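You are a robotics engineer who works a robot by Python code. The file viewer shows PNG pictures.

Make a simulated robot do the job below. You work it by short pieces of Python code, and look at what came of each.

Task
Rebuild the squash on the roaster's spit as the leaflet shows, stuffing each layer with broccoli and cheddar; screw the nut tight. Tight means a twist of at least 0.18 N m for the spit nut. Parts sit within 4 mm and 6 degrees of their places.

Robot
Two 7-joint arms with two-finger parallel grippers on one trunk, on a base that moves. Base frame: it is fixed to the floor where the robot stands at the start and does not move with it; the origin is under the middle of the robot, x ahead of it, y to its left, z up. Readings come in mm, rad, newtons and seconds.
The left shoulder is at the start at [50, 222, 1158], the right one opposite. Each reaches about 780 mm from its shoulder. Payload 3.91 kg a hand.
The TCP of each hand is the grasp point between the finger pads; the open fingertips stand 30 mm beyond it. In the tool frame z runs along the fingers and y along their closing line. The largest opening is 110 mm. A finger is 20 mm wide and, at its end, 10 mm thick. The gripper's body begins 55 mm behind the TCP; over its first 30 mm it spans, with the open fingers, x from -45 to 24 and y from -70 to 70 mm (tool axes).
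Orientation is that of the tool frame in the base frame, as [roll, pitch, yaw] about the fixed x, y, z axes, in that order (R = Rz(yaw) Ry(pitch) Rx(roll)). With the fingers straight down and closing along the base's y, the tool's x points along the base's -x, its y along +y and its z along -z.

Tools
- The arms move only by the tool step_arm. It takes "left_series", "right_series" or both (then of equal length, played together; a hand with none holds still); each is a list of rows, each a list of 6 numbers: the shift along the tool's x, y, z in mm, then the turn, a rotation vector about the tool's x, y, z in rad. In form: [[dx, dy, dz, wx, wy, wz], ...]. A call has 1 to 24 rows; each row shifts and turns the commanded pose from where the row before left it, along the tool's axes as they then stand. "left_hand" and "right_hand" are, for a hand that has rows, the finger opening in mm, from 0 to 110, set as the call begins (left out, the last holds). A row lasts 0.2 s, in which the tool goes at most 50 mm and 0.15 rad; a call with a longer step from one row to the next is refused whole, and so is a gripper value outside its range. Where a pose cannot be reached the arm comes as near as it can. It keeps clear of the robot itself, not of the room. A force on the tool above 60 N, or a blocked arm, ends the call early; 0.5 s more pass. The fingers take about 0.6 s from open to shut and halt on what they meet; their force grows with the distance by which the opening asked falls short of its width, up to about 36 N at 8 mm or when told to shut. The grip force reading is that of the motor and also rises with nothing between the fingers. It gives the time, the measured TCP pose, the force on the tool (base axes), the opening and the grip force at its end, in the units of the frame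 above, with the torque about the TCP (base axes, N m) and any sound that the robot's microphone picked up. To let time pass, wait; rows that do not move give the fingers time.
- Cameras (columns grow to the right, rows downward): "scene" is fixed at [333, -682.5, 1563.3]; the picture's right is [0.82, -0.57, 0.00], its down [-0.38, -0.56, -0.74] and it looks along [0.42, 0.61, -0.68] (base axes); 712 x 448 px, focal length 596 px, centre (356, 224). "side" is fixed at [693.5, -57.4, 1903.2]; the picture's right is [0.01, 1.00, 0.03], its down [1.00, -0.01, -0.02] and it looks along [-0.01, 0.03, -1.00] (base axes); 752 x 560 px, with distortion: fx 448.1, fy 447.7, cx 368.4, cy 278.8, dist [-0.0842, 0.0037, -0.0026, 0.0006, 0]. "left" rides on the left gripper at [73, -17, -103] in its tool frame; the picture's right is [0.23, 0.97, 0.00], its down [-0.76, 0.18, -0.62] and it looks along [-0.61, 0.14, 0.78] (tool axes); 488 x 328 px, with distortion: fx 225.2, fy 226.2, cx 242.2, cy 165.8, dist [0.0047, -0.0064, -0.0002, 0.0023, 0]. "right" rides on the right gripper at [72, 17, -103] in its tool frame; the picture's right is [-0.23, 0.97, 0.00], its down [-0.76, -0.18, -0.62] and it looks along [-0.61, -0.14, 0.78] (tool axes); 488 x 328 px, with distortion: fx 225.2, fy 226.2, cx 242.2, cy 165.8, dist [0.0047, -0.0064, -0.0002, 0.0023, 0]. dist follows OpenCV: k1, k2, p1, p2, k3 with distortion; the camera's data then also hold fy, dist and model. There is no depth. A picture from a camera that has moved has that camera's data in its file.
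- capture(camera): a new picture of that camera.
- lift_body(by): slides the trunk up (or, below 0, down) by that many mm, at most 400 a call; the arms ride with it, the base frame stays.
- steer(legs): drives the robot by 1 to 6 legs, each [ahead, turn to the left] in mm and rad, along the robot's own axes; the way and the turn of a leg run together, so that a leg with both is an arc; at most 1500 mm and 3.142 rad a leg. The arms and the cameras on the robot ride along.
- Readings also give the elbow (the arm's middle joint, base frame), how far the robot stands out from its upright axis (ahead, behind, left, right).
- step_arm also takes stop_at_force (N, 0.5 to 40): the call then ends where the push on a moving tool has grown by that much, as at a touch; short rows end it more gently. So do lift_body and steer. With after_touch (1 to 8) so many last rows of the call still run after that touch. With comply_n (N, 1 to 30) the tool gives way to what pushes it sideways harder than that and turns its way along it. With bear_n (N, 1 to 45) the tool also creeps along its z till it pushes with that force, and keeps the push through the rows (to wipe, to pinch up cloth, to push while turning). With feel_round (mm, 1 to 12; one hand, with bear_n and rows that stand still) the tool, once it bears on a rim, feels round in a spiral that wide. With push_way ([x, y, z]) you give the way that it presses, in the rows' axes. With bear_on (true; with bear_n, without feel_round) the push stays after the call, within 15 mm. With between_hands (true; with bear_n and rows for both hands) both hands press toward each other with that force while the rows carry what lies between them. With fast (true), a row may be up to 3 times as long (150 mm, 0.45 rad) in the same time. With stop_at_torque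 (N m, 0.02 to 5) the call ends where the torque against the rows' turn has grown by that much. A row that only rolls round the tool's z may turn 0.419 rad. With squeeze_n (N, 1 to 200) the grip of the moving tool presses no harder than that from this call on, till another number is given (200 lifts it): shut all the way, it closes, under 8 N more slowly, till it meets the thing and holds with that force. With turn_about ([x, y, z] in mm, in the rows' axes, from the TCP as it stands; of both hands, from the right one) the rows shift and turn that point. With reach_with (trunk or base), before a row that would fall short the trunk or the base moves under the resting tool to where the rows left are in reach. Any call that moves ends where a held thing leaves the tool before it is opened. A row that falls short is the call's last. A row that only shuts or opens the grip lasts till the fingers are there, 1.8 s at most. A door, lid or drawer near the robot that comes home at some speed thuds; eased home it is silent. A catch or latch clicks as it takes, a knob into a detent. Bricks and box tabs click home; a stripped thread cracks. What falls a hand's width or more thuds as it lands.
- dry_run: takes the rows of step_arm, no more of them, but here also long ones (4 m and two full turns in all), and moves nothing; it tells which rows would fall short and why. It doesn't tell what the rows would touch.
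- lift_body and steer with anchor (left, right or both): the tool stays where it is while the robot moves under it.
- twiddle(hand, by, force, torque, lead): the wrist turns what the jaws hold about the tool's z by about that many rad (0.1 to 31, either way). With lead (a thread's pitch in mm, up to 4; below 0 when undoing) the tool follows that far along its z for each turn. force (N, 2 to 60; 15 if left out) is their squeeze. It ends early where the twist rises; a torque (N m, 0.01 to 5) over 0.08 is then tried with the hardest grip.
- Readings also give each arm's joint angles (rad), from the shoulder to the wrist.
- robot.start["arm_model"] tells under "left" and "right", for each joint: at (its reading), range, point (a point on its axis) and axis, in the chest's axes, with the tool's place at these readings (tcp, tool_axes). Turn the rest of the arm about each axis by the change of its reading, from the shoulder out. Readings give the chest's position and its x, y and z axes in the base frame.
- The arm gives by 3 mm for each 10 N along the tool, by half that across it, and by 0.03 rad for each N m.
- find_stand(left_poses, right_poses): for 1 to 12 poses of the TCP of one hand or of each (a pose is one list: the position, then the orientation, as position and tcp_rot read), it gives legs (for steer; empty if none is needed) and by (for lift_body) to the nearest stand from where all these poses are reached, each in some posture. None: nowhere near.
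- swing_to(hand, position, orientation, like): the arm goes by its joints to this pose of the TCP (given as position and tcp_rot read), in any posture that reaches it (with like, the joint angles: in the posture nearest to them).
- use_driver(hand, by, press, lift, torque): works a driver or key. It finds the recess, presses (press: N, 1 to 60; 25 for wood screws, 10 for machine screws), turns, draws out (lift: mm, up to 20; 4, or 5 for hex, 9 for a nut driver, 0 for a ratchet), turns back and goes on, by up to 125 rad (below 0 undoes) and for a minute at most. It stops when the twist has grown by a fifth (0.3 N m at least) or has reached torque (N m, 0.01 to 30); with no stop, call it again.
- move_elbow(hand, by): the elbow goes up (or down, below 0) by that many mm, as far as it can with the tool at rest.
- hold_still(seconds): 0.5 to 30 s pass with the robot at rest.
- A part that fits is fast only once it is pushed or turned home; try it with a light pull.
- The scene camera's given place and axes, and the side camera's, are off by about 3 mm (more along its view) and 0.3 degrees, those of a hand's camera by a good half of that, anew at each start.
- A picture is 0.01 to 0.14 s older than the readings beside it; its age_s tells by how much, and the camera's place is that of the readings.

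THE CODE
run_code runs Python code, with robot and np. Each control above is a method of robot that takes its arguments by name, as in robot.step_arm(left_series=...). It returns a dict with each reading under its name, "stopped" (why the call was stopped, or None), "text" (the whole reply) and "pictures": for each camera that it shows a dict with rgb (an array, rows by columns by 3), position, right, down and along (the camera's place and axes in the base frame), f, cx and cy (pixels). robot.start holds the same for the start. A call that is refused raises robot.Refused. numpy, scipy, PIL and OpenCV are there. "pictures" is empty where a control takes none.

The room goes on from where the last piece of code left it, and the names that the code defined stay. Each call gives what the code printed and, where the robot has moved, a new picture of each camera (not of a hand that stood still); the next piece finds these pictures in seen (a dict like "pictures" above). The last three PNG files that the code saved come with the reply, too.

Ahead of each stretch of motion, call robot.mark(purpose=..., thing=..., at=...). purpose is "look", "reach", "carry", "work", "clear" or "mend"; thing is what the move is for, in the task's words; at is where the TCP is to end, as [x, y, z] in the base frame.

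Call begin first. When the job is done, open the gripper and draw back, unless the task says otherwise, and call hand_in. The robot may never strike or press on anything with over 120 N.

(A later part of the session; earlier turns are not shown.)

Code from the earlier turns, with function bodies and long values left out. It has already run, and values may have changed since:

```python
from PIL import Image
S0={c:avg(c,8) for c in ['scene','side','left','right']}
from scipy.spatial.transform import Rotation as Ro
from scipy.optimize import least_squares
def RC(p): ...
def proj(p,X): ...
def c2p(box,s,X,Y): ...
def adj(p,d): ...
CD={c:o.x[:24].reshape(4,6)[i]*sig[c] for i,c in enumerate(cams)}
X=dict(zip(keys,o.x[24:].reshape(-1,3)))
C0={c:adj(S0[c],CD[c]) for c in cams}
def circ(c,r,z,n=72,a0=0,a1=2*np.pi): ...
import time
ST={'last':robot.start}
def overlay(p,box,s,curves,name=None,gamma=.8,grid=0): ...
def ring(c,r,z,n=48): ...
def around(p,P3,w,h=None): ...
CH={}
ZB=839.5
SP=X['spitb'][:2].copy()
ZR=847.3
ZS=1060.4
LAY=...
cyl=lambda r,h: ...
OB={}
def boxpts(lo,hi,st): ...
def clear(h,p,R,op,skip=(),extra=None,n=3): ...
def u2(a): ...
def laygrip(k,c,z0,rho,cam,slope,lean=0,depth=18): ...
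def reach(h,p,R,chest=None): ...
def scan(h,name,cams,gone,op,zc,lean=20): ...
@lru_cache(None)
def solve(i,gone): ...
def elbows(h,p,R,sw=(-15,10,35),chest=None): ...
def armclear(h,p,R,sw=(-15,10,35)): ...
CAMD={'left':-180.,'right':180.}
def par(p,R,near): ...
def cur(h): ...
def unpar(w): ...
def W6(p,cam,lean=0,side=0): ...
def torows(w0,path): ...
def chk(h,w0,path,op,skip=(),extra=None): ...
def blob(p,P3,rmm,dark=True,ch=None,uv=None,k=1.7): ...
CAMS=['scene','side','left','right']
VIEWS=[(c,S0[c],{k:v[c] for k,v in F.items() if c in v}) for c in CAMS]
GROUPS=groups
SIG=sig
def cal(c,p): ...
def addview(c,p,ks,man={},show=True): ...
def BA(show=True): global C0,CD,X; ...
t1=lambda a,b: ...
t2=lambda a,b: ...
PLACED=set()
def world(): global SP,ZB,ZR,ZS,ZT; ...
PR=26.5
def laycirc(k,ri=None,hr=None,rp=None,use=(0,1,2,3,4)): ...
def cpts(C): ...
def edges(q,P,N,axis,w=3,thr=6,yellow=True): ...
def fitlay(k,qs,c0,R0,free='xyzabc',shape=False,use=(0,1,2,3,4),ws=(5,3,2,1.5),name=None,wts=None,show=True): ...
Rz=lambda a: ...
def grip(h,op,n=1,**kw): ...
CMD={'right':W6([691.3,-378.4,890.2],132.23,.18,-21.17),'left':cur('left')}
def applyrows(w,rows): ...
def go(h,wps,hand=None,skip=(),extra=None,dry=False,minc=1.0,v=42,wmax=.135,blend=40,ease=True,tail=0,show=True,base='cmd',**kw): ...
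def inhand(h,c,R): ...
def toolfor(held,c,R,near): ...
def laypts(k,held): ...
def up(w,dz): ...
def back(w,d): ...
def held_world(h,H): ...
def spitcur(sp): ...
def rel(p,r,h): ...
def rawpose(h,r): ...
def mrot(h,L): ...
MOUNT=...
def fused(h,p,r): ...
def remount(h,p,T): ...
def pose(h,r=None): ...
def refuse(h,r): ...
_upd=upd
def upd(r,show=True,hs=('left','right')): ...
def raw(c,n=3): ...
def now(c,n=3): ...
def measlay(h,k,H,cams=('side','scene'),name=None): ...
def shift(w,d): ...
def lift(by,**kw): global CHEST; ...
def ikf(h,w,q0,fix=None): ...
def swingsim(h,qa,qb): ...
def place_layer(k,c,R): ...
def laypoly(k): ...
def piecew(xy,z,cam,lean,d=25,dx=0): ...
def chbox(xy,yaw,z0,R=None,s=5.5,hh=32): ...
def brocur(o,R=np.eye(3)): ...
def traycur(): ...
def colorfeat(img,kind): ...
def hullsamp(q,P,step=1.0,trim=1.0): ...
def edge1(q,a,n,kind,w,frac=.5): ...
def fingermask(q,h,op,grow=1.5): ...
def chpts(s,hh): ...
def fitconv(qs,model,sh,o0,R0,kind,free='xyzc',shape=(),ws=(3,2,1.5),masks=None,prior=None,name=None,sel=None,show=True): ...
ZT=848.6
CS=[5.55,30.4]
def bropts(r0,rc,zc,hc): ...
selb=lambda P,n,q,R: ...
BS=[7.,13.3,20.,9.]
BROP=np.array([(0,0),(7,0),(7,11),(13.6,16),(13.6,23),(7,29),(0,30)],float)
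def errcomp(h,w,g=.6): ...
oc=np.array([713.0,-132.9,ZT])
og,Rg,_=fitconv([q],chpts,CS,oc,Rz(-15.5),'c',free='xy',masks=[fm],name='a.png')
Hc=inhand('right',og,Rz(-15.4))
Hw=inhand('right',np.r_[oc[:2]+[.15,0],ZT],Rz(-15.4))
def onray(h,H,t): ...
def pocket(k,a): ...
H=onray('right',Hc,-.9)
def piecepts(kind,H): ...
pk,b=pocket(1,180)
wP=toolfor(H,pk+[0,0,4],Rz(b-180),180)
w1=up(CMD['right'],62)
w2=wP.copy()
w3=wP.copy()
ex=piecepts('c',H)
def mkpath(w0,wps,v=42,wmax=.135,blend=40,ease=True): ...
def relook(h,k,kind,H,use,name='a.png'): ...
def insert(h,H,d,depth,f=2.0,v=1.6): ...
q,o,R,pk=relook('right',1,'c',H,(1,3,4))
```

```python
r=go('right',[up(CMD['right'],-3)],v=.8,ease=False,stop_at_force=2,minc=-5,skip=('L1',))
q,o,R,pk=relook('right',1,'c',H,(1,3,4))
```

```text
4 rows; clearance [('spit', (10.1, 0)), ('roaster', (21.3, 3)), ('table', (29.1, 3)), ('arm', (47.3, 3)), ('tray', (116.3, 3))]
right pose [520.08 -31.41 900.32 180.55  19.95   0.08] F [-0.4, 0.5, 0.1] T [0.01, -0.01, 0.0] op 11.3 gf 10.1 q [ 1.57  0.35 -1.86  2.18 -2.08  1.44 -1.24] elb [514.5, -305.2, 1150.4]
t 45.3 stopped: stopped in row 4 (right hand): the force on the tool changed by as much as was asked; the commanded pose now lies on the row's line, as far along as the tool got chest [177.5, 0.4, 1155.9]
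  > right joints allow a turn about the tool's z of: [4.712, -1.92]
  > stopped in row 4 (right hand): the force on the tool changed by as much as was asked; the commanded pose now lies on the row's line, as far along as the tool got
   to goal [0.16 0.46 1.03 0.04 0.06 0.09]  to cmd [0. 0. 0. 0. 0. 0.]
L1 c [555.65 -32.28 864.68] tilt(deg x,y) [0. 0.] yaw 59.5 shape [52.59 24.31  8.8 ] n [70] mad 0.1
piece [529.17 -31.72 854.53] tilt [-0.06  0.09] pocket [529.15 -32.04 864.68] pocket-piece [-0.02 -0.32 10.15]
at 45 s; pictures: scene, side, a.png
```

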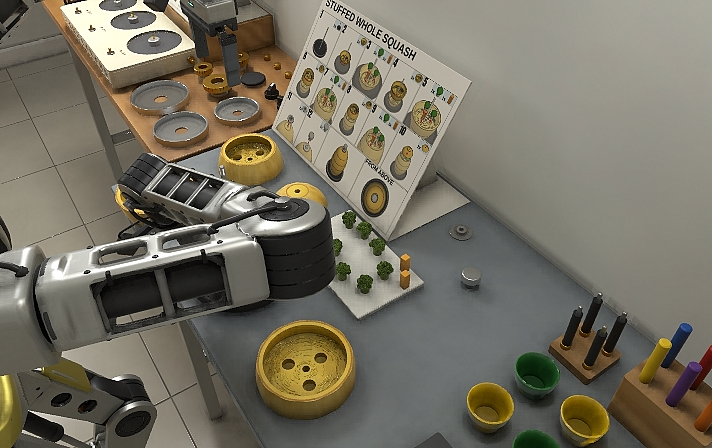

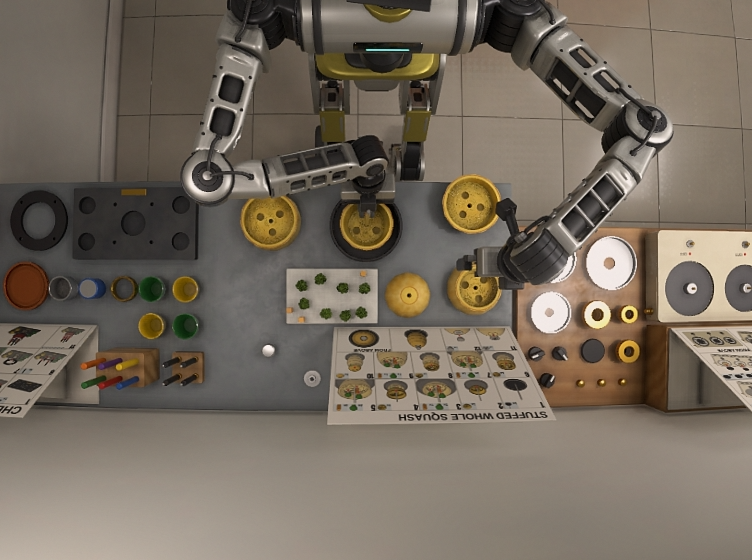

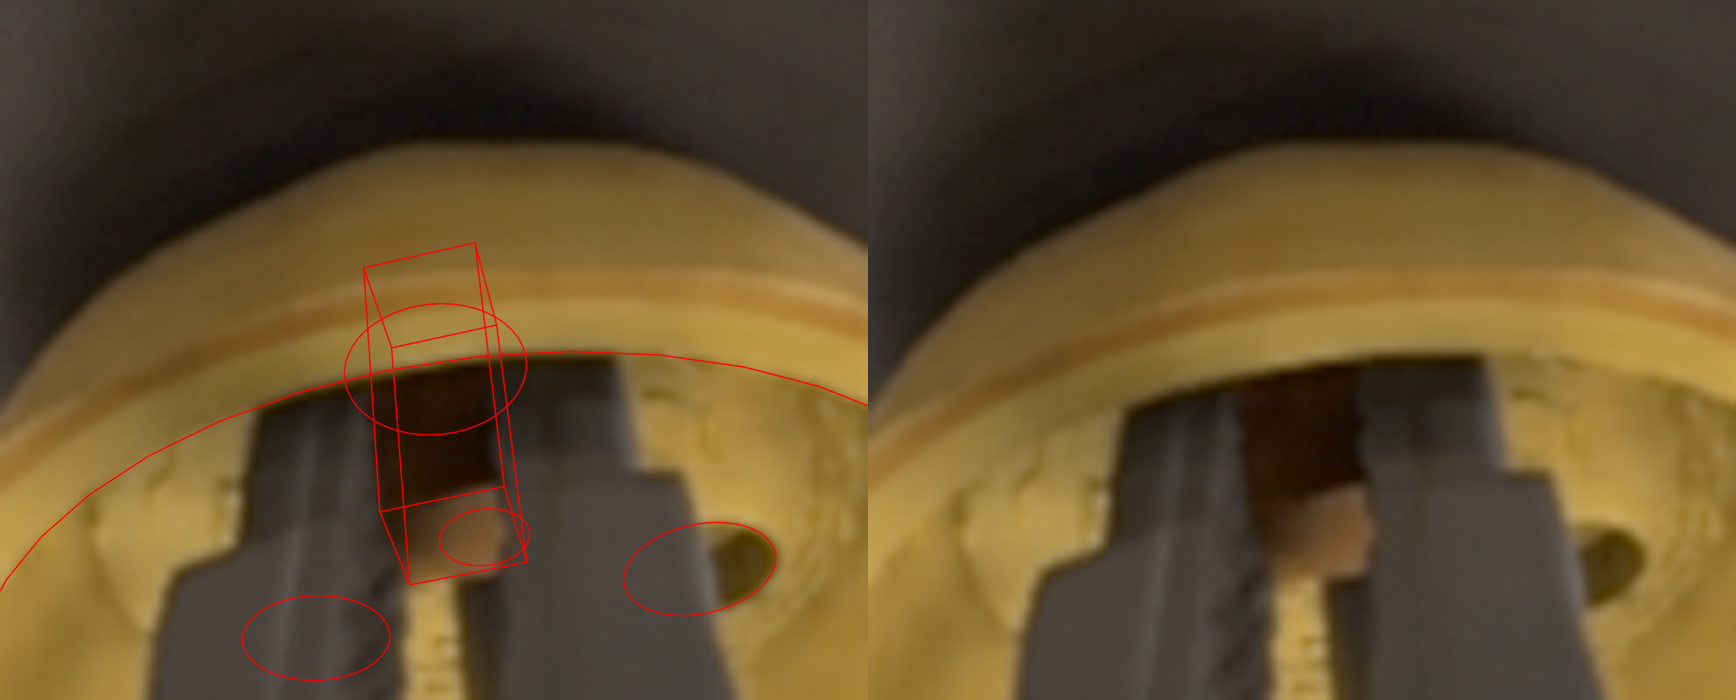

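```python
def release(h,op,wps,blend=20,v=30,minc=.0,skip=(),dry=False):
    w0=CMD[h]; path=mkpath(w0,wps,v,.135,blend); c=chk(h,w0,path,op,skip); print('release clearance',c)
    if dry: return
    if c[0][1][0]<minc: raise RuntimeError('too close')
    rows=[[0.]*6]+torows(w0,path); r=upd(robot.step_arm(**{h+'_series':rows,h+'_hand':float(op)}),True,(h,))
    CMD[h]=cur(h) if r['stopped'] else applyrows(w0,rows); return r
def put(name,o): OB[name+'p']=(np.array(o,float),BROP if name[0]=='b' else cyl(5.8,30.4))
put('c2',pk-[0,0,10])
w1=back(CMD['right'],48)
robot.mark(purpose='clear',thing='cheddar',at=list(w1[:3]))
r=release('right',20,[w1])
overlay(now('right'),(150,0,340,150),6,chbox(OB['c2p'][0][:2],0,OB['c2p'][0][2],None,5.55,30.4),'a.png',gamma=.7)
wG=piecew(OB['b7'][0][:2],ZT+21,150,20,dx=2); wH=up(wG,22)
w2=W6([505,-135,962],172,20); w3=up(wG,62)
go('right',[w2,w3,wH],hand=35,dry=True,blend=[45,30])
print(clear('right',*unpar(wG),35,('b7',)))
```

```text
release clearance [('c2p', (3.5, 0)), ('L1', (3.9, 0)), ('spit', (12.8, 0)), ('roaster', (29.7, 0)), ('arm', (51.4, 0))]
right pose [502.86 -32.49 944.69 180.61  19.91   0.07] F [0.0, 0.0, -0.5] T [0.01, 0.02, -0.02] op 20.0 gf 0.1 q [ 1.65  0.35 -1.77  2.26 -1.95  1.51 -1.21] elb [512.5, -307.1, 1173.4]
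t 47.1 stopped: None chest [177.5, 0.4, 1155.9]
  > right joints allow a turn about the tool's z of: [4.363, -1.92]
12 rows; clearance [('b7', (12.6, 11)), ('c3', (15.1, 11)), ('c4', (18.8, 11)), ('b5', (18.9, 11)), ('spit', (26.1, 0))]
every row is in reach
[('c3', 9.1), ('b8', 10.7), ('tray', 13.6)]
at 47 s; pictures: scene, right, side, a.png
```

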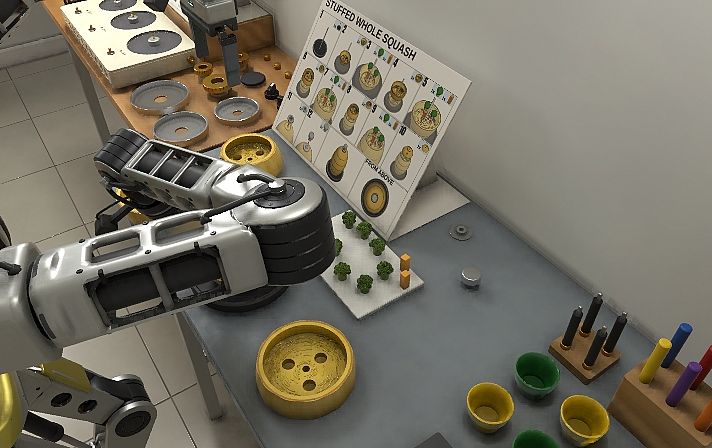

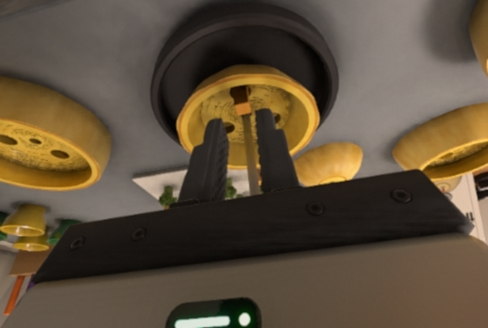

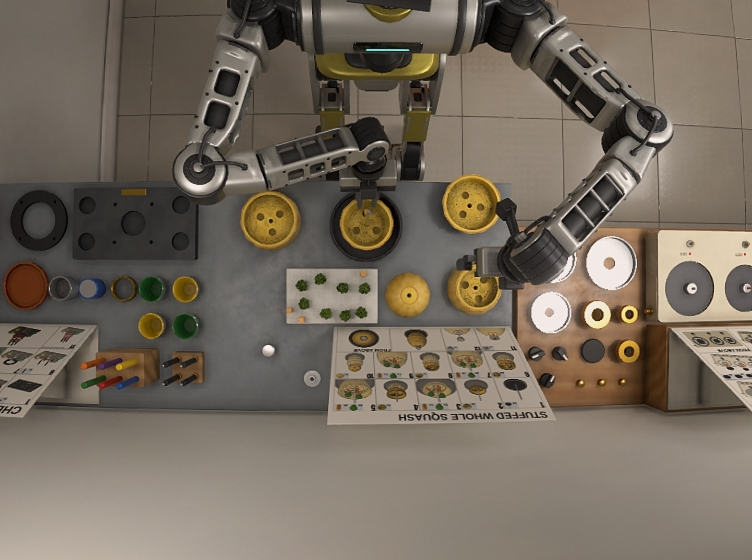

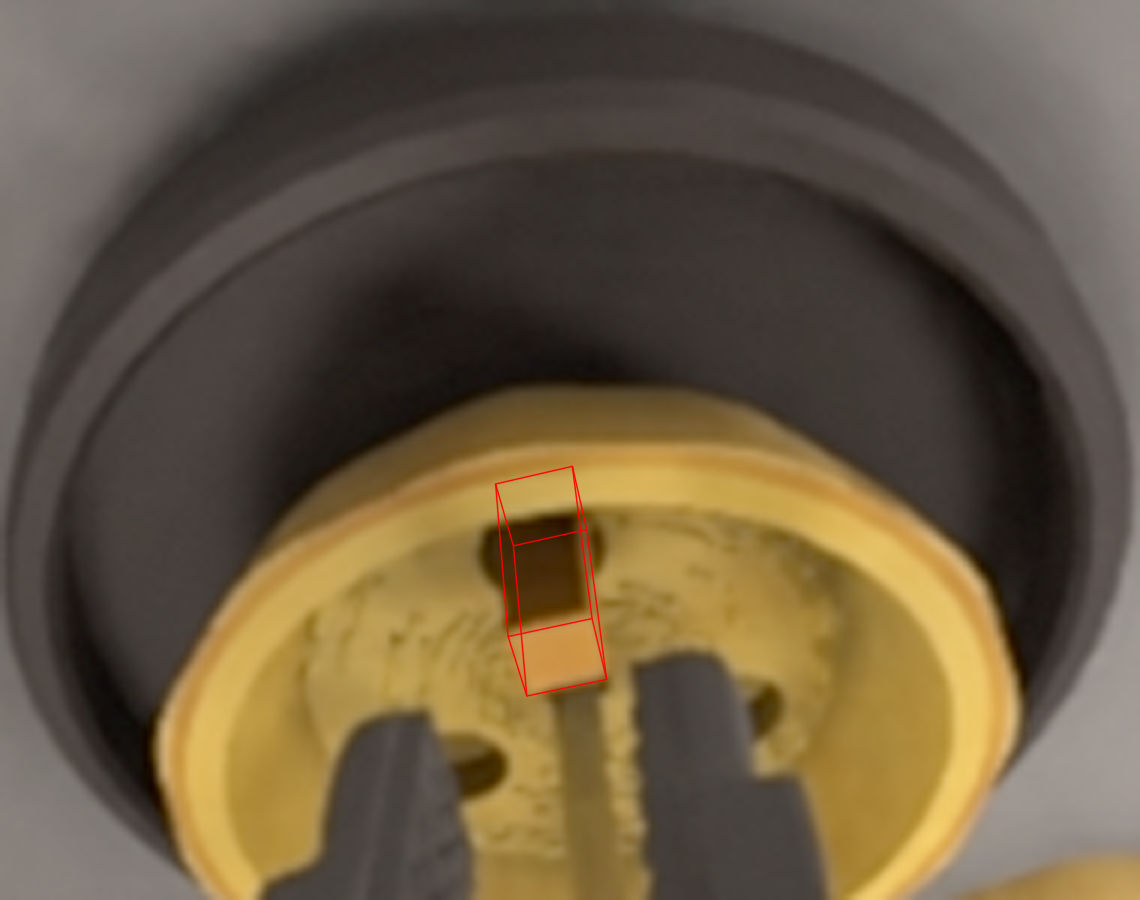

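```python
robot.mark(purpose='reach',thing='broccoli',at=list(wG[:3]))
r=go('right',[w2,w3,wH],hand=35,blend=[45,30],v=38)
def lookbro(h,n,name='a.png',free='xy'):
    q=now(h,4); fm=fingermask(q,h,ST['last'][h+'_opening'])
    o,R,_=fitconv([q],bropts,BS,OB[n][0],np.eye(3),'b',free=free,sel=selb,ws=(2.5,2,2),masks=[fm],name=name); print('  vs model',o-OB[n][0]); return o
ob=lookbro('right','b7')
```

```text
13 rows; clearance [('b7', (12.6, 12)), ('c3', (15.1, 12)), ('c4', (18.8, 12)), ('b5', (18.9, 12)), ('L1', (26.1, 0))]
right pose [ 731.85 -175.62  915.42  150.03   19.92   -0.07] F [-0.6, -0.5, -0.6] T [-0.01, -0.01, 0.01] op 35.4 gf 0.1 q [ 1.58  0.54 -1.79  1.48 -1.9   1.33 -1.6 ] elb [492.9, -358.4, 1154.7]
t 50.2 stopped: None chest [177.5, 0.5, 1155.4]
  > right joints allow a turn about the tool's z of: [5.061, -1.396]
   to goal [ 0.3  -1.42 -0.35  0.03 -0.08 -0.07]  to cmd [ 0.3  -1.42 -0.35  0.03 -0.08 -0.07]
b o [ 738.05 -178.89  848.6 ] tilt [0. 0.] yaw 0.0 shape [ 7.  13.3 20.   9. ] n [40] mad 0.45
  vs model [ 0.73 -1.37  0.  ]
at 50 s; pictures: scene, right, side, a.png
```

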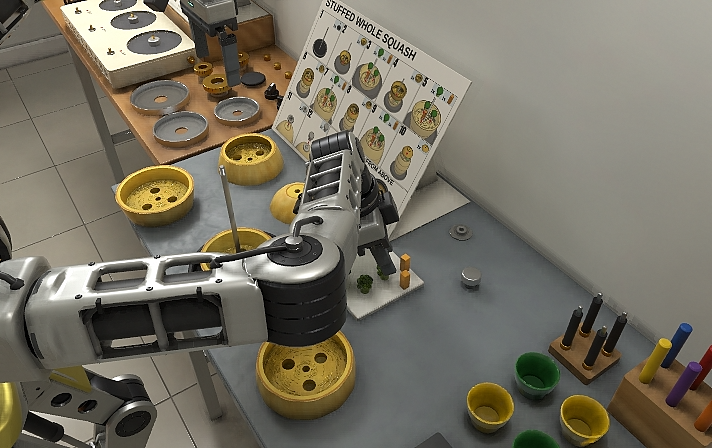

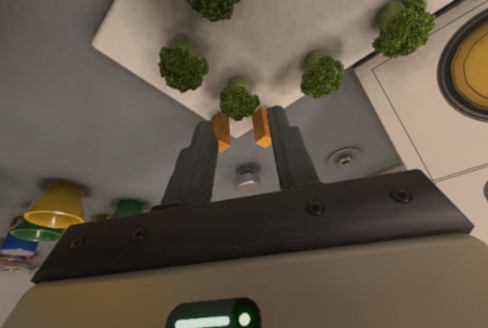

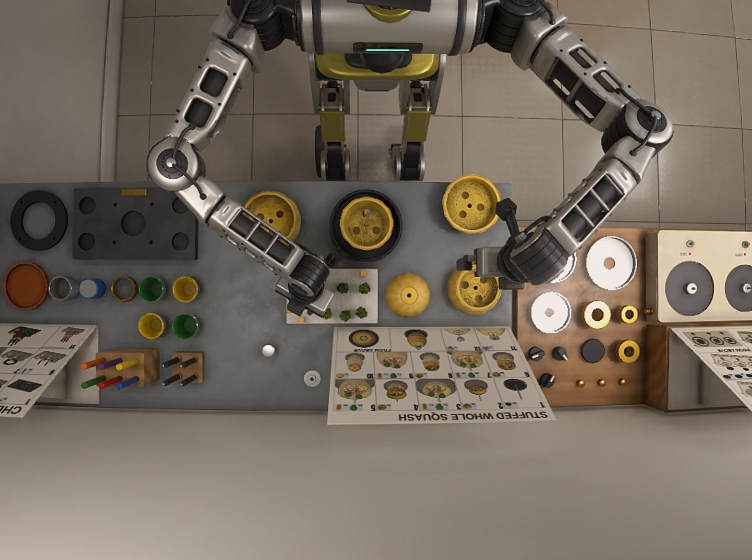

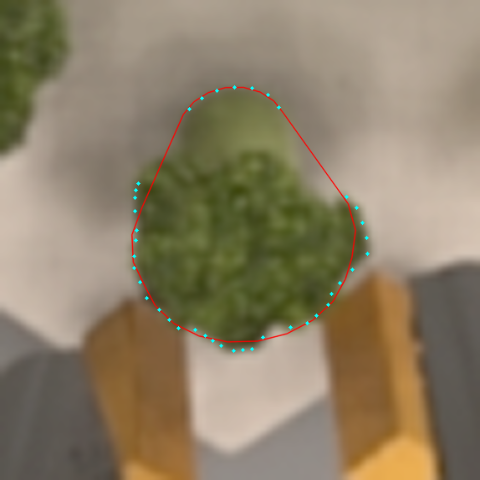

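```python
oc=.6*ob+.4*OB['b7'][0]
wG=piecew(oc[:2],ZT+21,150,20,dx=2)
r=go('right',[errcomp('right',wG)],v=9,skip=('b7',))
q0=now('right',4); T0=pose('right')
r=grip('right',0,squeeze_n=10)
q1=now('right',4)
bx=(200,70,280,150)
Image.fromarray(np.hstack([overlay(q0,bx,9,brocur(oc),gamma=.7),overlay(q1,bx,9,brocur(oc),gamma=.7)])).save('a.png')
```

```text
4 rows; clearance [('c3', (8.9, 1)), ('b8', (10.9, 3)), ('b5', (13.7, 3)), ('tray', (13.8, 3)), ('c4', (14.3, 2))]
right pose [ 730.74 -175.53  893.47  150.01   19.85   -0.03] F [0.5, -0.2, -0.2] T [0.0, 0.01, -0.02] op 35.4 gf 0.0 q [ 1.54  0.53 -1.81  1.46 -1.92  1.3  -1.59] elb [493.6, -357.3, 1145.3]
t 51.3 stopped: None chest [177.6, 0.4, 1155.4]
  > right joints allow a turn about the tool's z of: [5.061, -1.396]
   to goal [-1.07 -1.37 -0.52  0.01 -0.15 -0.03]  to cmd [-1.07 -1.37 -0.52  0.01 -0.15 -0.03]
right pose [ 730.7  -175.43  893.52  150.02   19.86   -0.03] F [0.6, -0.7, -0.2] T [0.02, -0.03, -0.02] op 25.9 gf 8.9 q [ 1.54  0.53 -1.81  1.46 -1.92  1.3  -1.59] elb [493.6, -357.3, 1145.3]
t 52.3 stopped: None chest [177.6, 0.4, 1155.4]
  > right joints allow a turn about the tool's z of: [5.061, -1.396]
at 52 s; pictures: scene, right, side, a.png
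```

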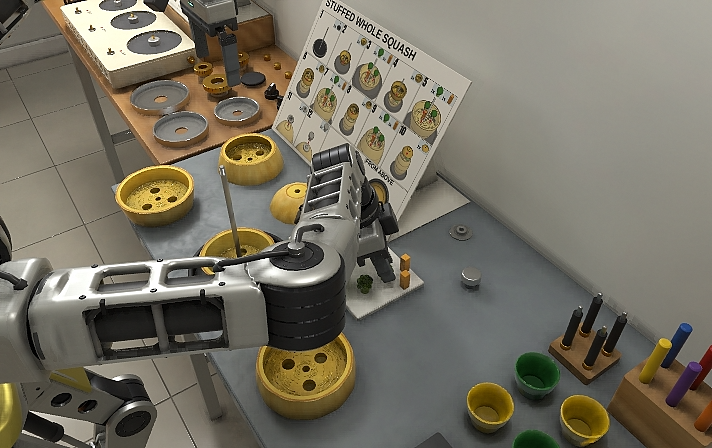

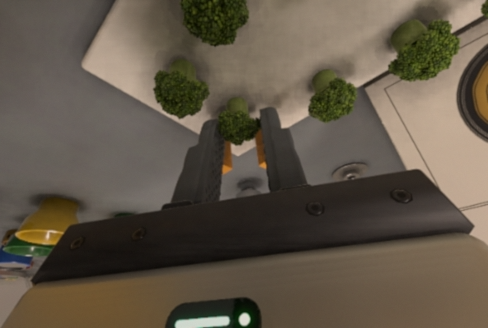

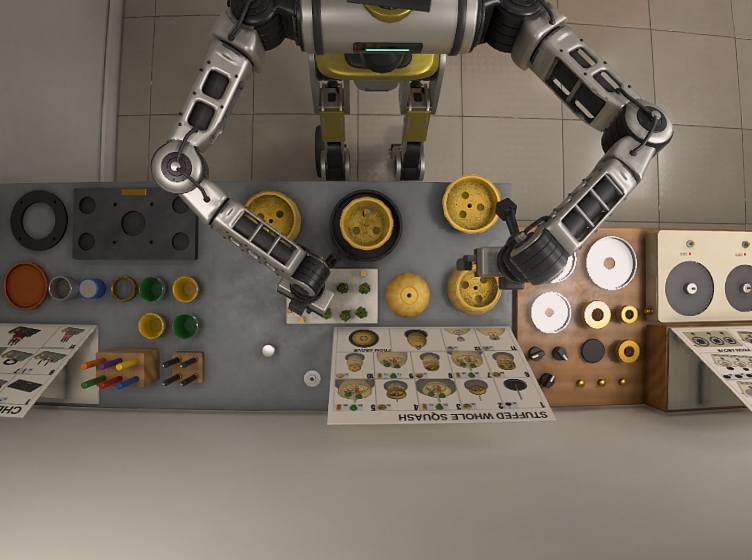

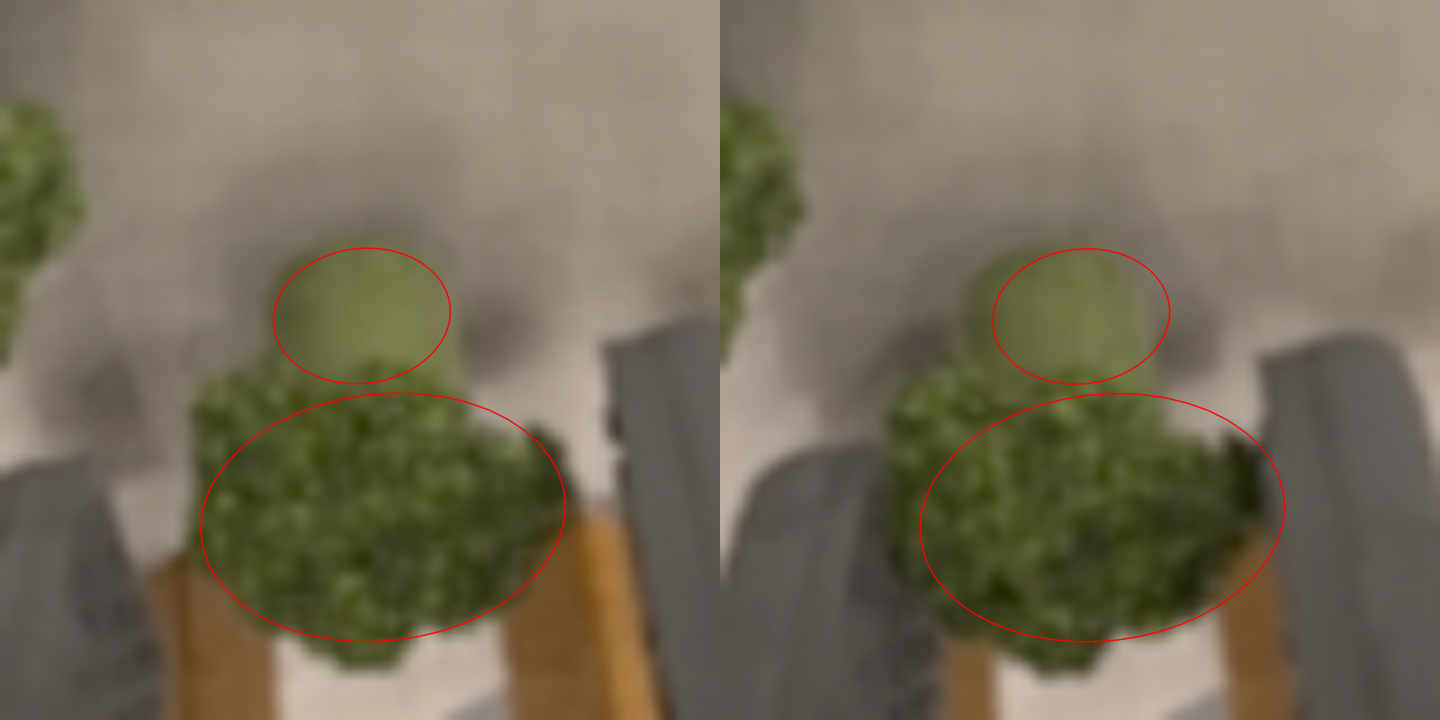

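```python
def stalkpts(r0): return np.vstack([circ((0,0),r0,0,28),circ((0,0),r0+.4,12,28)])
sels=lambda P,n,q,R:(P[:,2]<5)
def heldbro(h,o0,name=None):
    q=now(h,4); fm=fingermask(q,h,ST['last'][h+'_opening'])
    o1,_,_=fitconv([q],bropts,BS,o0,np.eye(3),'b',free='xy',sel=selb,ws=(4,2,2),masks=[fm])
    o2,_,_=fitconv([q],stalkpts,[7.],o1,np.eye(3),'b',free='xy',sel=sels,ws=(2,2,1.5),masks=[fm],name=name)
    return o2
og=heldbro('right',oc,'a.png')
H=inhand('right',og,Rz(cur('right')[3])); print(H[0])
def approach(h,k,a,H,hov=4,out=11,hi=32):
    pk,b=pocket(k,a); wP=toolfor(H,pk+[0,0,hov],Rz(b),b); w3=shift(wP,u2(b)*out+[0,0,hi]); return wP,w3
wP,w3=approach('right',1,-60,H); print(wP)
del OB['b7']; PLACED.add('b7'); ex=piecepts('b',H)
w1=up(CMD['right'],58); w1[3]-=6; w2=W6([655,-175,958],10,20); w2b=shift(w3,u2(-60)*35+[0,0,8]); w2b[3]+=8
go('right',[w1,w2,w2b,w3,wP],extra=ex,dry=True,blend=[25,40,20,15],skip=('tray',),wmax=.145)
print(clear('right',*unpar(up(wP,-14)),31),clear('right',*unpar(up(wP,-14)),26))
```

```text
b o [ 735.6  -179.71  848.6 ] tilt [0. 0.] yaw 0.0 shape [ 7.  13.3 20.   9. ] n [20] mad 0.18
b o [ 735.77 -179.51  848.6 ] tilt [0. 0.] yaw 0.0 shape [7.] n [21] mad 0.18
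[ 9.21 -1.02 44.44]
[572.01 -61.76 914.02 -59.6   19.86  -0.03]
30 rows; clearance [('L1', (3.7, 29)), ('spit', (6.5, 29)), ('c3', (10.6, 0)), ('c4', (14.2, 0)), ('b8', (15.4, 0))]
every row is in reach
[('L1', 1.7), ('spit', 6.5), ('c2p', 21.9)] [('L1', 3.0), ('spit', 6.5), ('c2p', 21.9)]
at 52 s; pictures: scene, side, a.png
```

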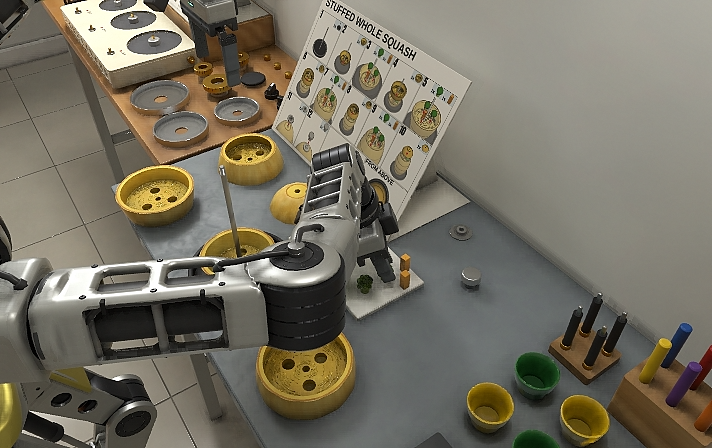

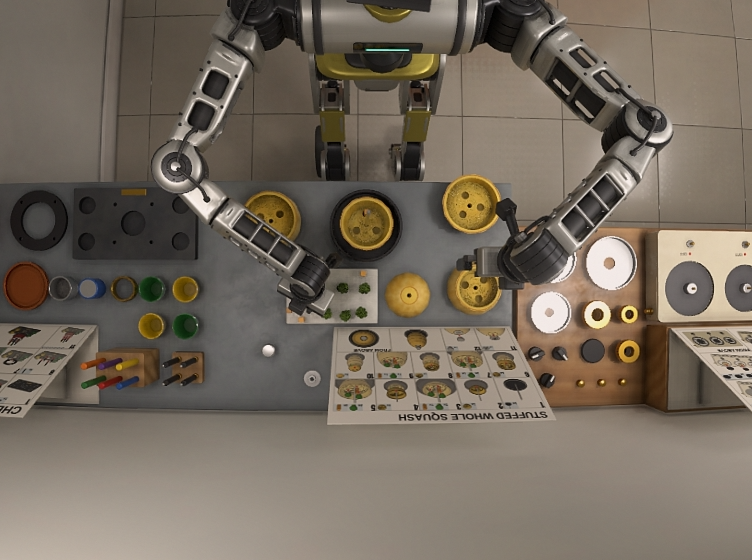

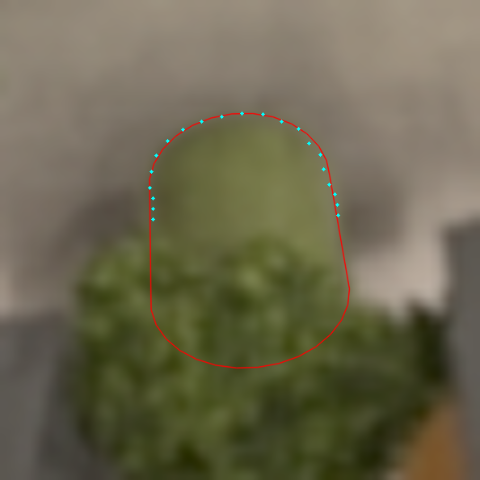

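```python
def dryall(h,w0,path):
    idx=np.unique(np.round(np.linspace(0,len(path)-1,min(24,len(path)))).astype(int))
    return robot.dry_run(**{h+'_series':torows(w0,path[idx])})['text']
def go(h,wps,hand=None,skip=(),extra=None,dry=False,minc=1.0,v=38,wmax=.145,blend=40,ease=True,tail=0,show=True,base='cmd',test=True,**kw):
    w0=cur(h) if base=='meas' else CMD[h]; path=mkpath(w0,wps,v,wmax,blend,ease); rows=torows(w0,path)+[[0.]*6]*tail
    o0=ST['last'][h+'_opening']; o1=o0 if hand is None else hand
    c=chk(h,w0,path,lambda t:o0+np.clip(o1-o0,-30*max(t-1,0),40*t),skip,extra)
    if show: print(len(rows),'rows; clearance',c)
    txt=dryall(h,w0,path) if (dry or test) else 'every row is in reach'
    if dry: print(txt); return path
    if c[0][1][0]<minc: raise RuntimeError('too close %s'%c)
    if 'every row is in reach' not in txt: raise RuntimeError(txt)
    for i in range(0,len(rows),24):
        a={h+'_series':rows[i:i+24]}
        if hand is not None and i==0: a[h+'_hand']=float(hand)
        r=upd(robot.step_arm(**a,**kw),show and i+24>=len(rows),(h,))
        if r['stopped']: print('STOPPED',r['stopped']); CMD[h]=cur(h); break
        CMD[h]=applyrows(CMD[h],rows[i:i+24])
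    if show: print('   to goal',cur(h)-path[-1],' to cmd',cur(h)-CMD[h])
    return r
robot.mark(purpose='carry',thing='broccoli',at=list(wP[:3]-[0,0,14]))
r=go('right',[w1,w2,w2b,w3,wP],extra=ex,blend=[25,40,20,15],skip=('tray',))
q,o,R,pk=relook('right',1,'b',H,(1,2,3,4))
```

```text
30 rows; clearance [('L1', (3.7, 29)), ('spit', (6.5, 29)), ('c3', (10.0, 0)), ('c4', (13.8, 0)), ('b8', (15.0, 0))]
right pose [572.29 -62.68 914.19 300.38  19.99  -0.02] F [0.3, -0.2, 0.0] T [0.0, -0.02, 0.02] op 26.2 gf 8.8 q [ 1.51  0.61 -1.7   1.8  -1.36  1.22  2.16] elb [481.0, -378.0, 1138.4]
t 59.2 stopped: None chest [176.9, 0.6, 1152.2]
  > right joints allow a turn about the tool's z of: [0.873, -5.061]
   to goal [  0.28  -0.93   0.16 359.98   0.13   0.01]  to cmd [  0.28  -0.93   0.16 359.98   0.13   0.01]
L1 c [553.79 -30.85 864.75] tilt(deg x,y) [0. 0.] yaw 59.7 shape [52.59 24.31  8.8 ] n [83] mad 0.14
piece [569.85 -56.55 869.28] tilt [ 0.06 -0.11] pocket [566.93 -53.86 864.75] pocket-piece [-2.93  2.68 -4.53]
at 59 s; pictures: scene, right, side, a.png
```

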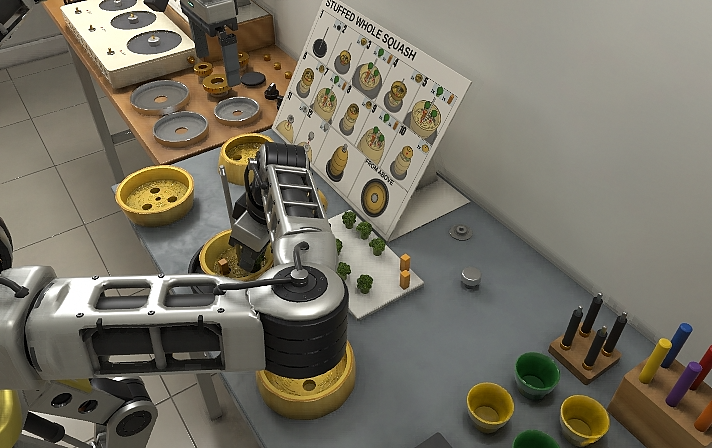

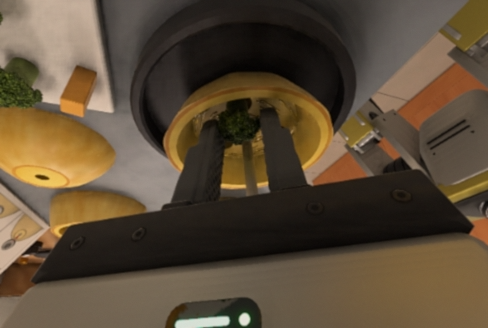

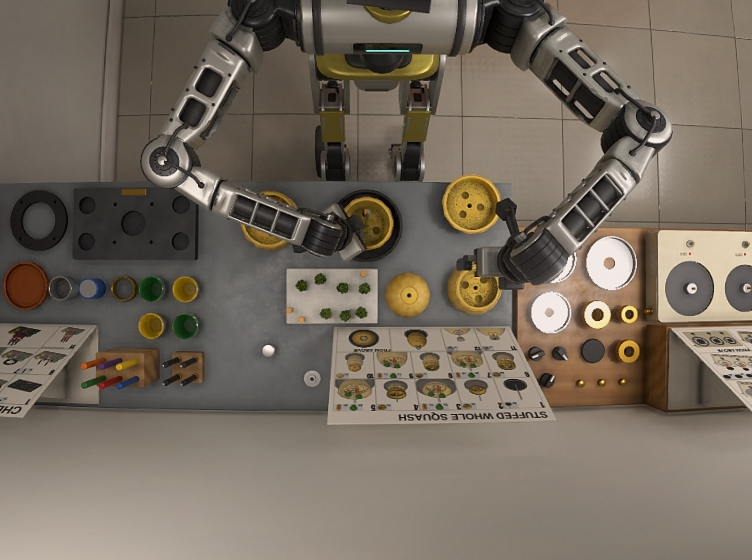

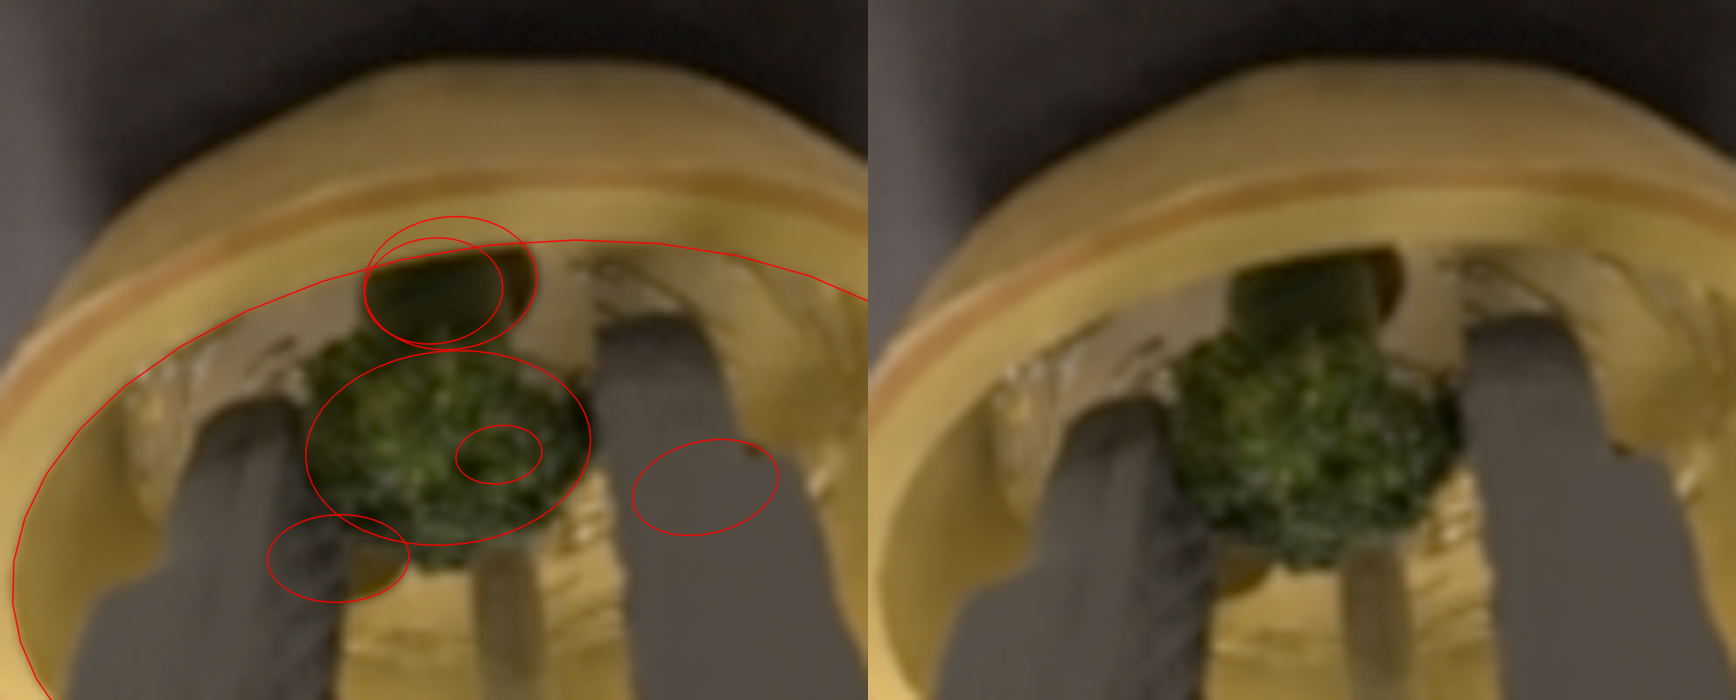

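```python
CAMD['right']=-60.; CMD['right'][3]-=360*round((CMD['right'][3]+60)/360)
def upd(r,show=True,hs=('left','right')):
    for h in hs:
        refuse(h,r); j7=r[h+'_joint angles'][6]; CAMD[h]=(70-np.degrees(j7)) if h=='right' else (-60+np.degrees(j7))
    return _upd(r,show,hs)
pr=raw('right',4); ps=raw('side',4); pc=raw('scene',4)
c0,R0=LAY[1]['pose']
cs,Rs,_=fitlay(1,[cal('side',ps),cal('scene',pc)],c0,R0,'xyzc',use=(1,2,3,4),ws=(2,1.5,1.5),name='b.png')
qr=cal('right',pr); ch,Rh,_=fitlay(1,[qr],c0,R0,'xyz',use=(1,2,3,4))
o1,R1_,_=fitconv([qr],chpts,CS,OB['c1'][0],Rz(CH[1][1]),'c',free='xy',ws=(5,3,2),name='c.png'); print(OB['c1'][0])
print(blob(qr,X['lidc'],5),proj(qr,X['lidc']))
overlay(qr,(0,30,200,240),5,traycur()+[[X['lidc']],[X['tr1']]],'a.png',gamma=.8,grid=20)
```

```text
L1 c [555.47 -32.36 863.86] tilt(deg x,y) [0. 0.] yaw 60.3 shape [52.59 24.31  8.8 ] n [96, 85] mad 0.11
L1 c [553.79 -30.88 864.72] tilt(deg x,y) [0. 0.] yaw 60.4 shape [52.59 24.31  8.8 ] n [83] mad 0.12
c o [668.31 -39.02 848.6 ] tilt [0. 0.] yaw -13.5 shape [ 5.55 30.4 ] n [113] mad 0.36
[669.28 -40.55 848.6 ]
[ 41.65 176.9 ] [[ 39.99 175.87]]
code7:16: RuntimeWarning: invalid value encountered in cast
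  cv2.polylines(a,[np.round(uv*16).astype(np.int32)],False,col,1,cv2.LINE_AA,4)
at 59 s; pictures: b.png, c.png, a.png
```

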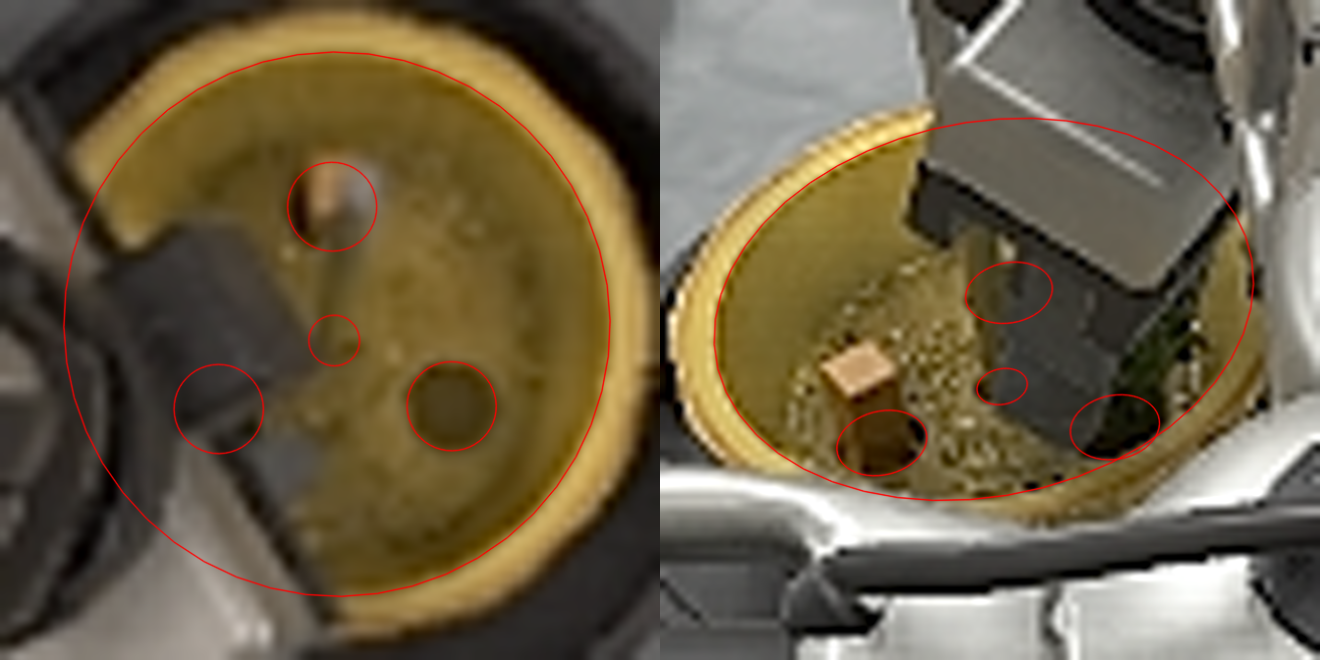

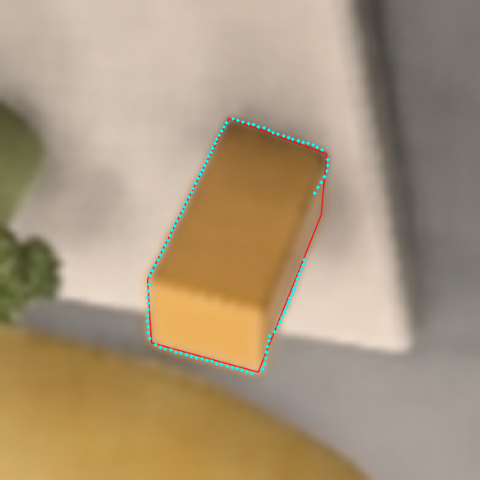

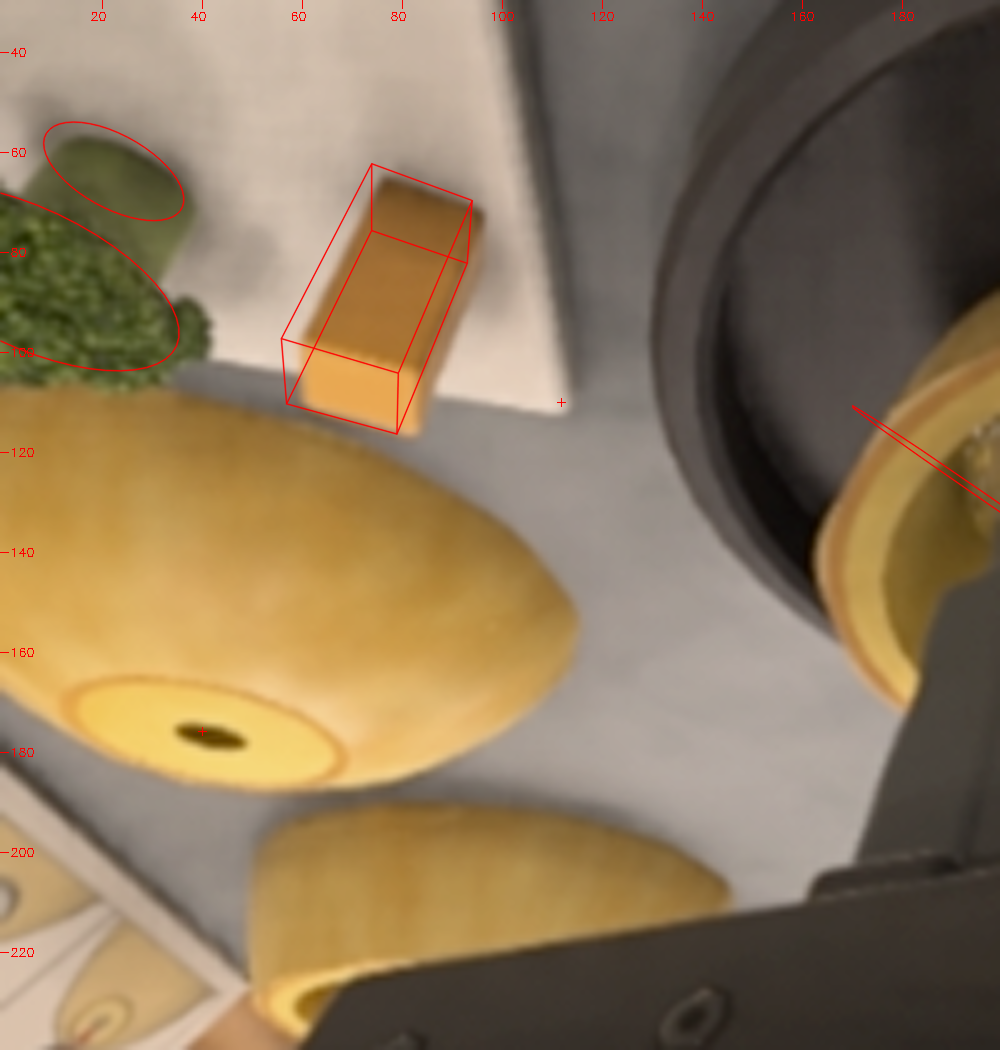

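```python
LP=[np.zeros(3)]+[PR*u2(a) for a in (0,120,240)]+[np.array([0,0,24.5])]
def addlay(tag,obs):
    for j,pt in enumerate(LP): X.setdefault('%s%d'%(tag,j),obs[0][2]+obs[0][3]@pt)
    for cn,pp,c,R in obs: VIEWS.append((cn,pp,{'%s%d'%(tag,j):proj(cal(cn,pp),c+R@pt)[0] for j,pt in enumerate(LP)}))
def camT(h,d=None):
    d=CD[h] if d is None else d; t,Rm=MOUNT[h]; return t+Rm@d[:3],Rm@Ro.from_rotvec(d[3:]).as_matrix()
def tocam(h,Pt): t,Rm=camT(h); return Rm.T@(Pt-t)
def fromcam(h,Pc,d=None): t,Rm=camT(h,d); return t+Rm@Pc
PSEUDO=[('right',tocam('right',Hc[0])),('right',tocam('right',H[0]))]
def BA(show=True):
    global CD,X,C0
    from scipy.sparse import lil_matrix
    ks=[k for k in X]; hv=[i for i,v in enumerate(VIEWS) if v[0] in('left','right')]; ns=np.array([.4,.4,.4,.001,.001,.001]); nh=len(hv)*6
    ix={k:i for i,k in enumerate(ks)}
    def res(v):
        D=v[:24].reshape(4,6); N=v[24:24+nh].reshape(-1,6); P=v[24+nh:].reshape(-1,3); r=[]
        for i,(c,p,o) in enumerate(VIEWS):
            d=D[CAMS.index(c)]*SIG[c]+(N[hv.index(i)]*ns if i in hv else 0)
            r.append(((proj(adj(p,d),P[[ix[k] for k in o]])-np.array(list(o.values())))/.3).ravel())
        for g in GROUPS:
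            z=P[[ix[k] for k in g],2]; r.append((z-z.mean())/.3)
        r.append((P[ix['spitb']]-P[ix['spitt']])[:2]/.5)
        r.append(np.array([fromcam(h,Pc,D[CAMS.index(h)]*SIG[h])[1]/.3 for h,Pc in PSEUDO]))
        r=np.concatenate(r); r=np.sign(r)*np.sqrt(8*(np.sqrt(1+r*r/4)-1))
        return np.r_[r,v[:24+nh]]
    o=least_squares(res,np.r_[np.concatenate([CD[c]/SIG[c] for c in CAMS]),np.zeros(nh),np.concatenate([X[k] for k in ks])],max_nfev=12)
    CD={c:o.x[:24].reshape(4,6)[i]*SIG[c] for i,c in enumerate(CAMS)}
    X=dict(zip(ks,o.x[24+nh:].reshape(-1,3))); C0={c:adj(S0[c],CD[c]) for c in CAMS}
    if show:
        for c in CAMS: print(c,CD[c][:3],np.degrees(CD[c][3:]))
        print('rms',np.sqrt(np.mean(o.fun**2)),'view noise',np.abs(o.x[24:24+nh].reshape(-1,6)).max(1).round(1))
def recal():
    global ZB,ZT,ZR,ZS,SP
    Xo={k:v.copy() for k,v in X.items()}; BA()
    ks=[k for k in Xo if k[0] in 'LABlcstwn']; A=np.array([np.r_[Xo[k][:2]-[650,0],1] for k in ks]); M=np.linalg.lstsq(A,np.array([X[k]-Xo[k] for k in ks]),rcond=None)[0]
    f=lambda p:np.r_[p[:2]-np.array([650,0]),1]@M
    for k in OB: OB[k]=(OB[k][0]+f(OB[k][0]),OB[k][1])
    for k in LAY:
        LAY[k]['c']=LAY[k]['c']+f(LAY[k]['c'])[:2]
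        if 'pose' in LAY[k]: LAY[k]['pose']=(LAY[k]['pose'][0]+f(LAY[k]['pose'][0]),LAY[k]['pose'][1])
    dz=f(np.array([700,-100.]))[2]; ZB+=dz; ZT+=dz; ZR+=dz; ZS=X['spitt'][2]; SP=(X['spitb'][:2]+X['spitt'][:2])/2
    print('world shift at tray',f(np.array([700,-100.])),'at spit',f(SP),'SP',SP,'ZS',ZS,'ZT',ZT)
addlay('p1',[('right',pr,ch,Rh),('side',ps,cs,Rs),('scene',pc,cs,Rs)])
o1f,R1f,_=fitconv([qr],chpts,CS,o1,Rz(CH[1][1]),'c',free='xyzc',ws=(2,2))
VIEWS[-3][2]['ch1']=proj(qr,o1f+[0,0,30.4])[0]; VIEWS[-3][2]['lidc']=c2p((0,30),5,211,736)
Pc=tocam('right',H[0]); t0=time.time(); recal(); print(time.time()-t0)
print(H[0],fromcam('right',Pc)); H=(fromcam('right',Pc),H[1])
q,o,R,pk=relook('right',1,'b',H,(1,2,3,4))
cs,Rs,_=fitlay(1,[cal('side',ps),cal('scene',pc)],c0,R0,'xyzc',use=(1,2,3,4),ws=(2,1.5,1.5))
```

```text
c o [667.1  -41.28 850.94] tilt [0. 0.] yaw -13.8 shape [ 5.55 30.4 ] n [124] mad 0.07
scene [ 1.27 -0.94 -2.28] [-0.24 -0.07  0.24]
side [-0.85  0.35  1.14] [-0.14  0.12 -0.18]
left [ 0.83 -0.08 -2.45] [-0.02  0.05 -0.06]
right [ 0.92  1.23 -0.01] [-0.18  0.1  -0.04]
rms 0.49538851376542165 view noise [0.7 1.  0.6 0.6 0.2 0.8 0.8]
world shift at tray [-0.97  0.11  1.99] at spit [-0.73 -0.05  1.99] SP [555.71 -32.78] ZS 1062.116468577448 ZT 850.589628658947
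2.8362441062927246
[ 9.21 -1.02 44.44] [ 9.8  -0.35 43.47]
L1 c [553.68 -32.   865.51] tilt(deg x,y) [0. 0.] yaw 59.7 shape [52.59 24.31  8.8 ] n [80] mad 0.13
piece [569.73 -57.64 869.99] tilt [ 0.06 -0.11] pocket [566.81 -55.02 865.51] pocket-piece [-2.91  2.62 -4.49]
L1 c [554.75 -32.47 865.93] tilt(deg x,y) [0. 0.] yaw 60.4 shape [52.59 24.31  8.8 ] n [96, 85] mad 0.13
at 59 s; pictures: a.png
```

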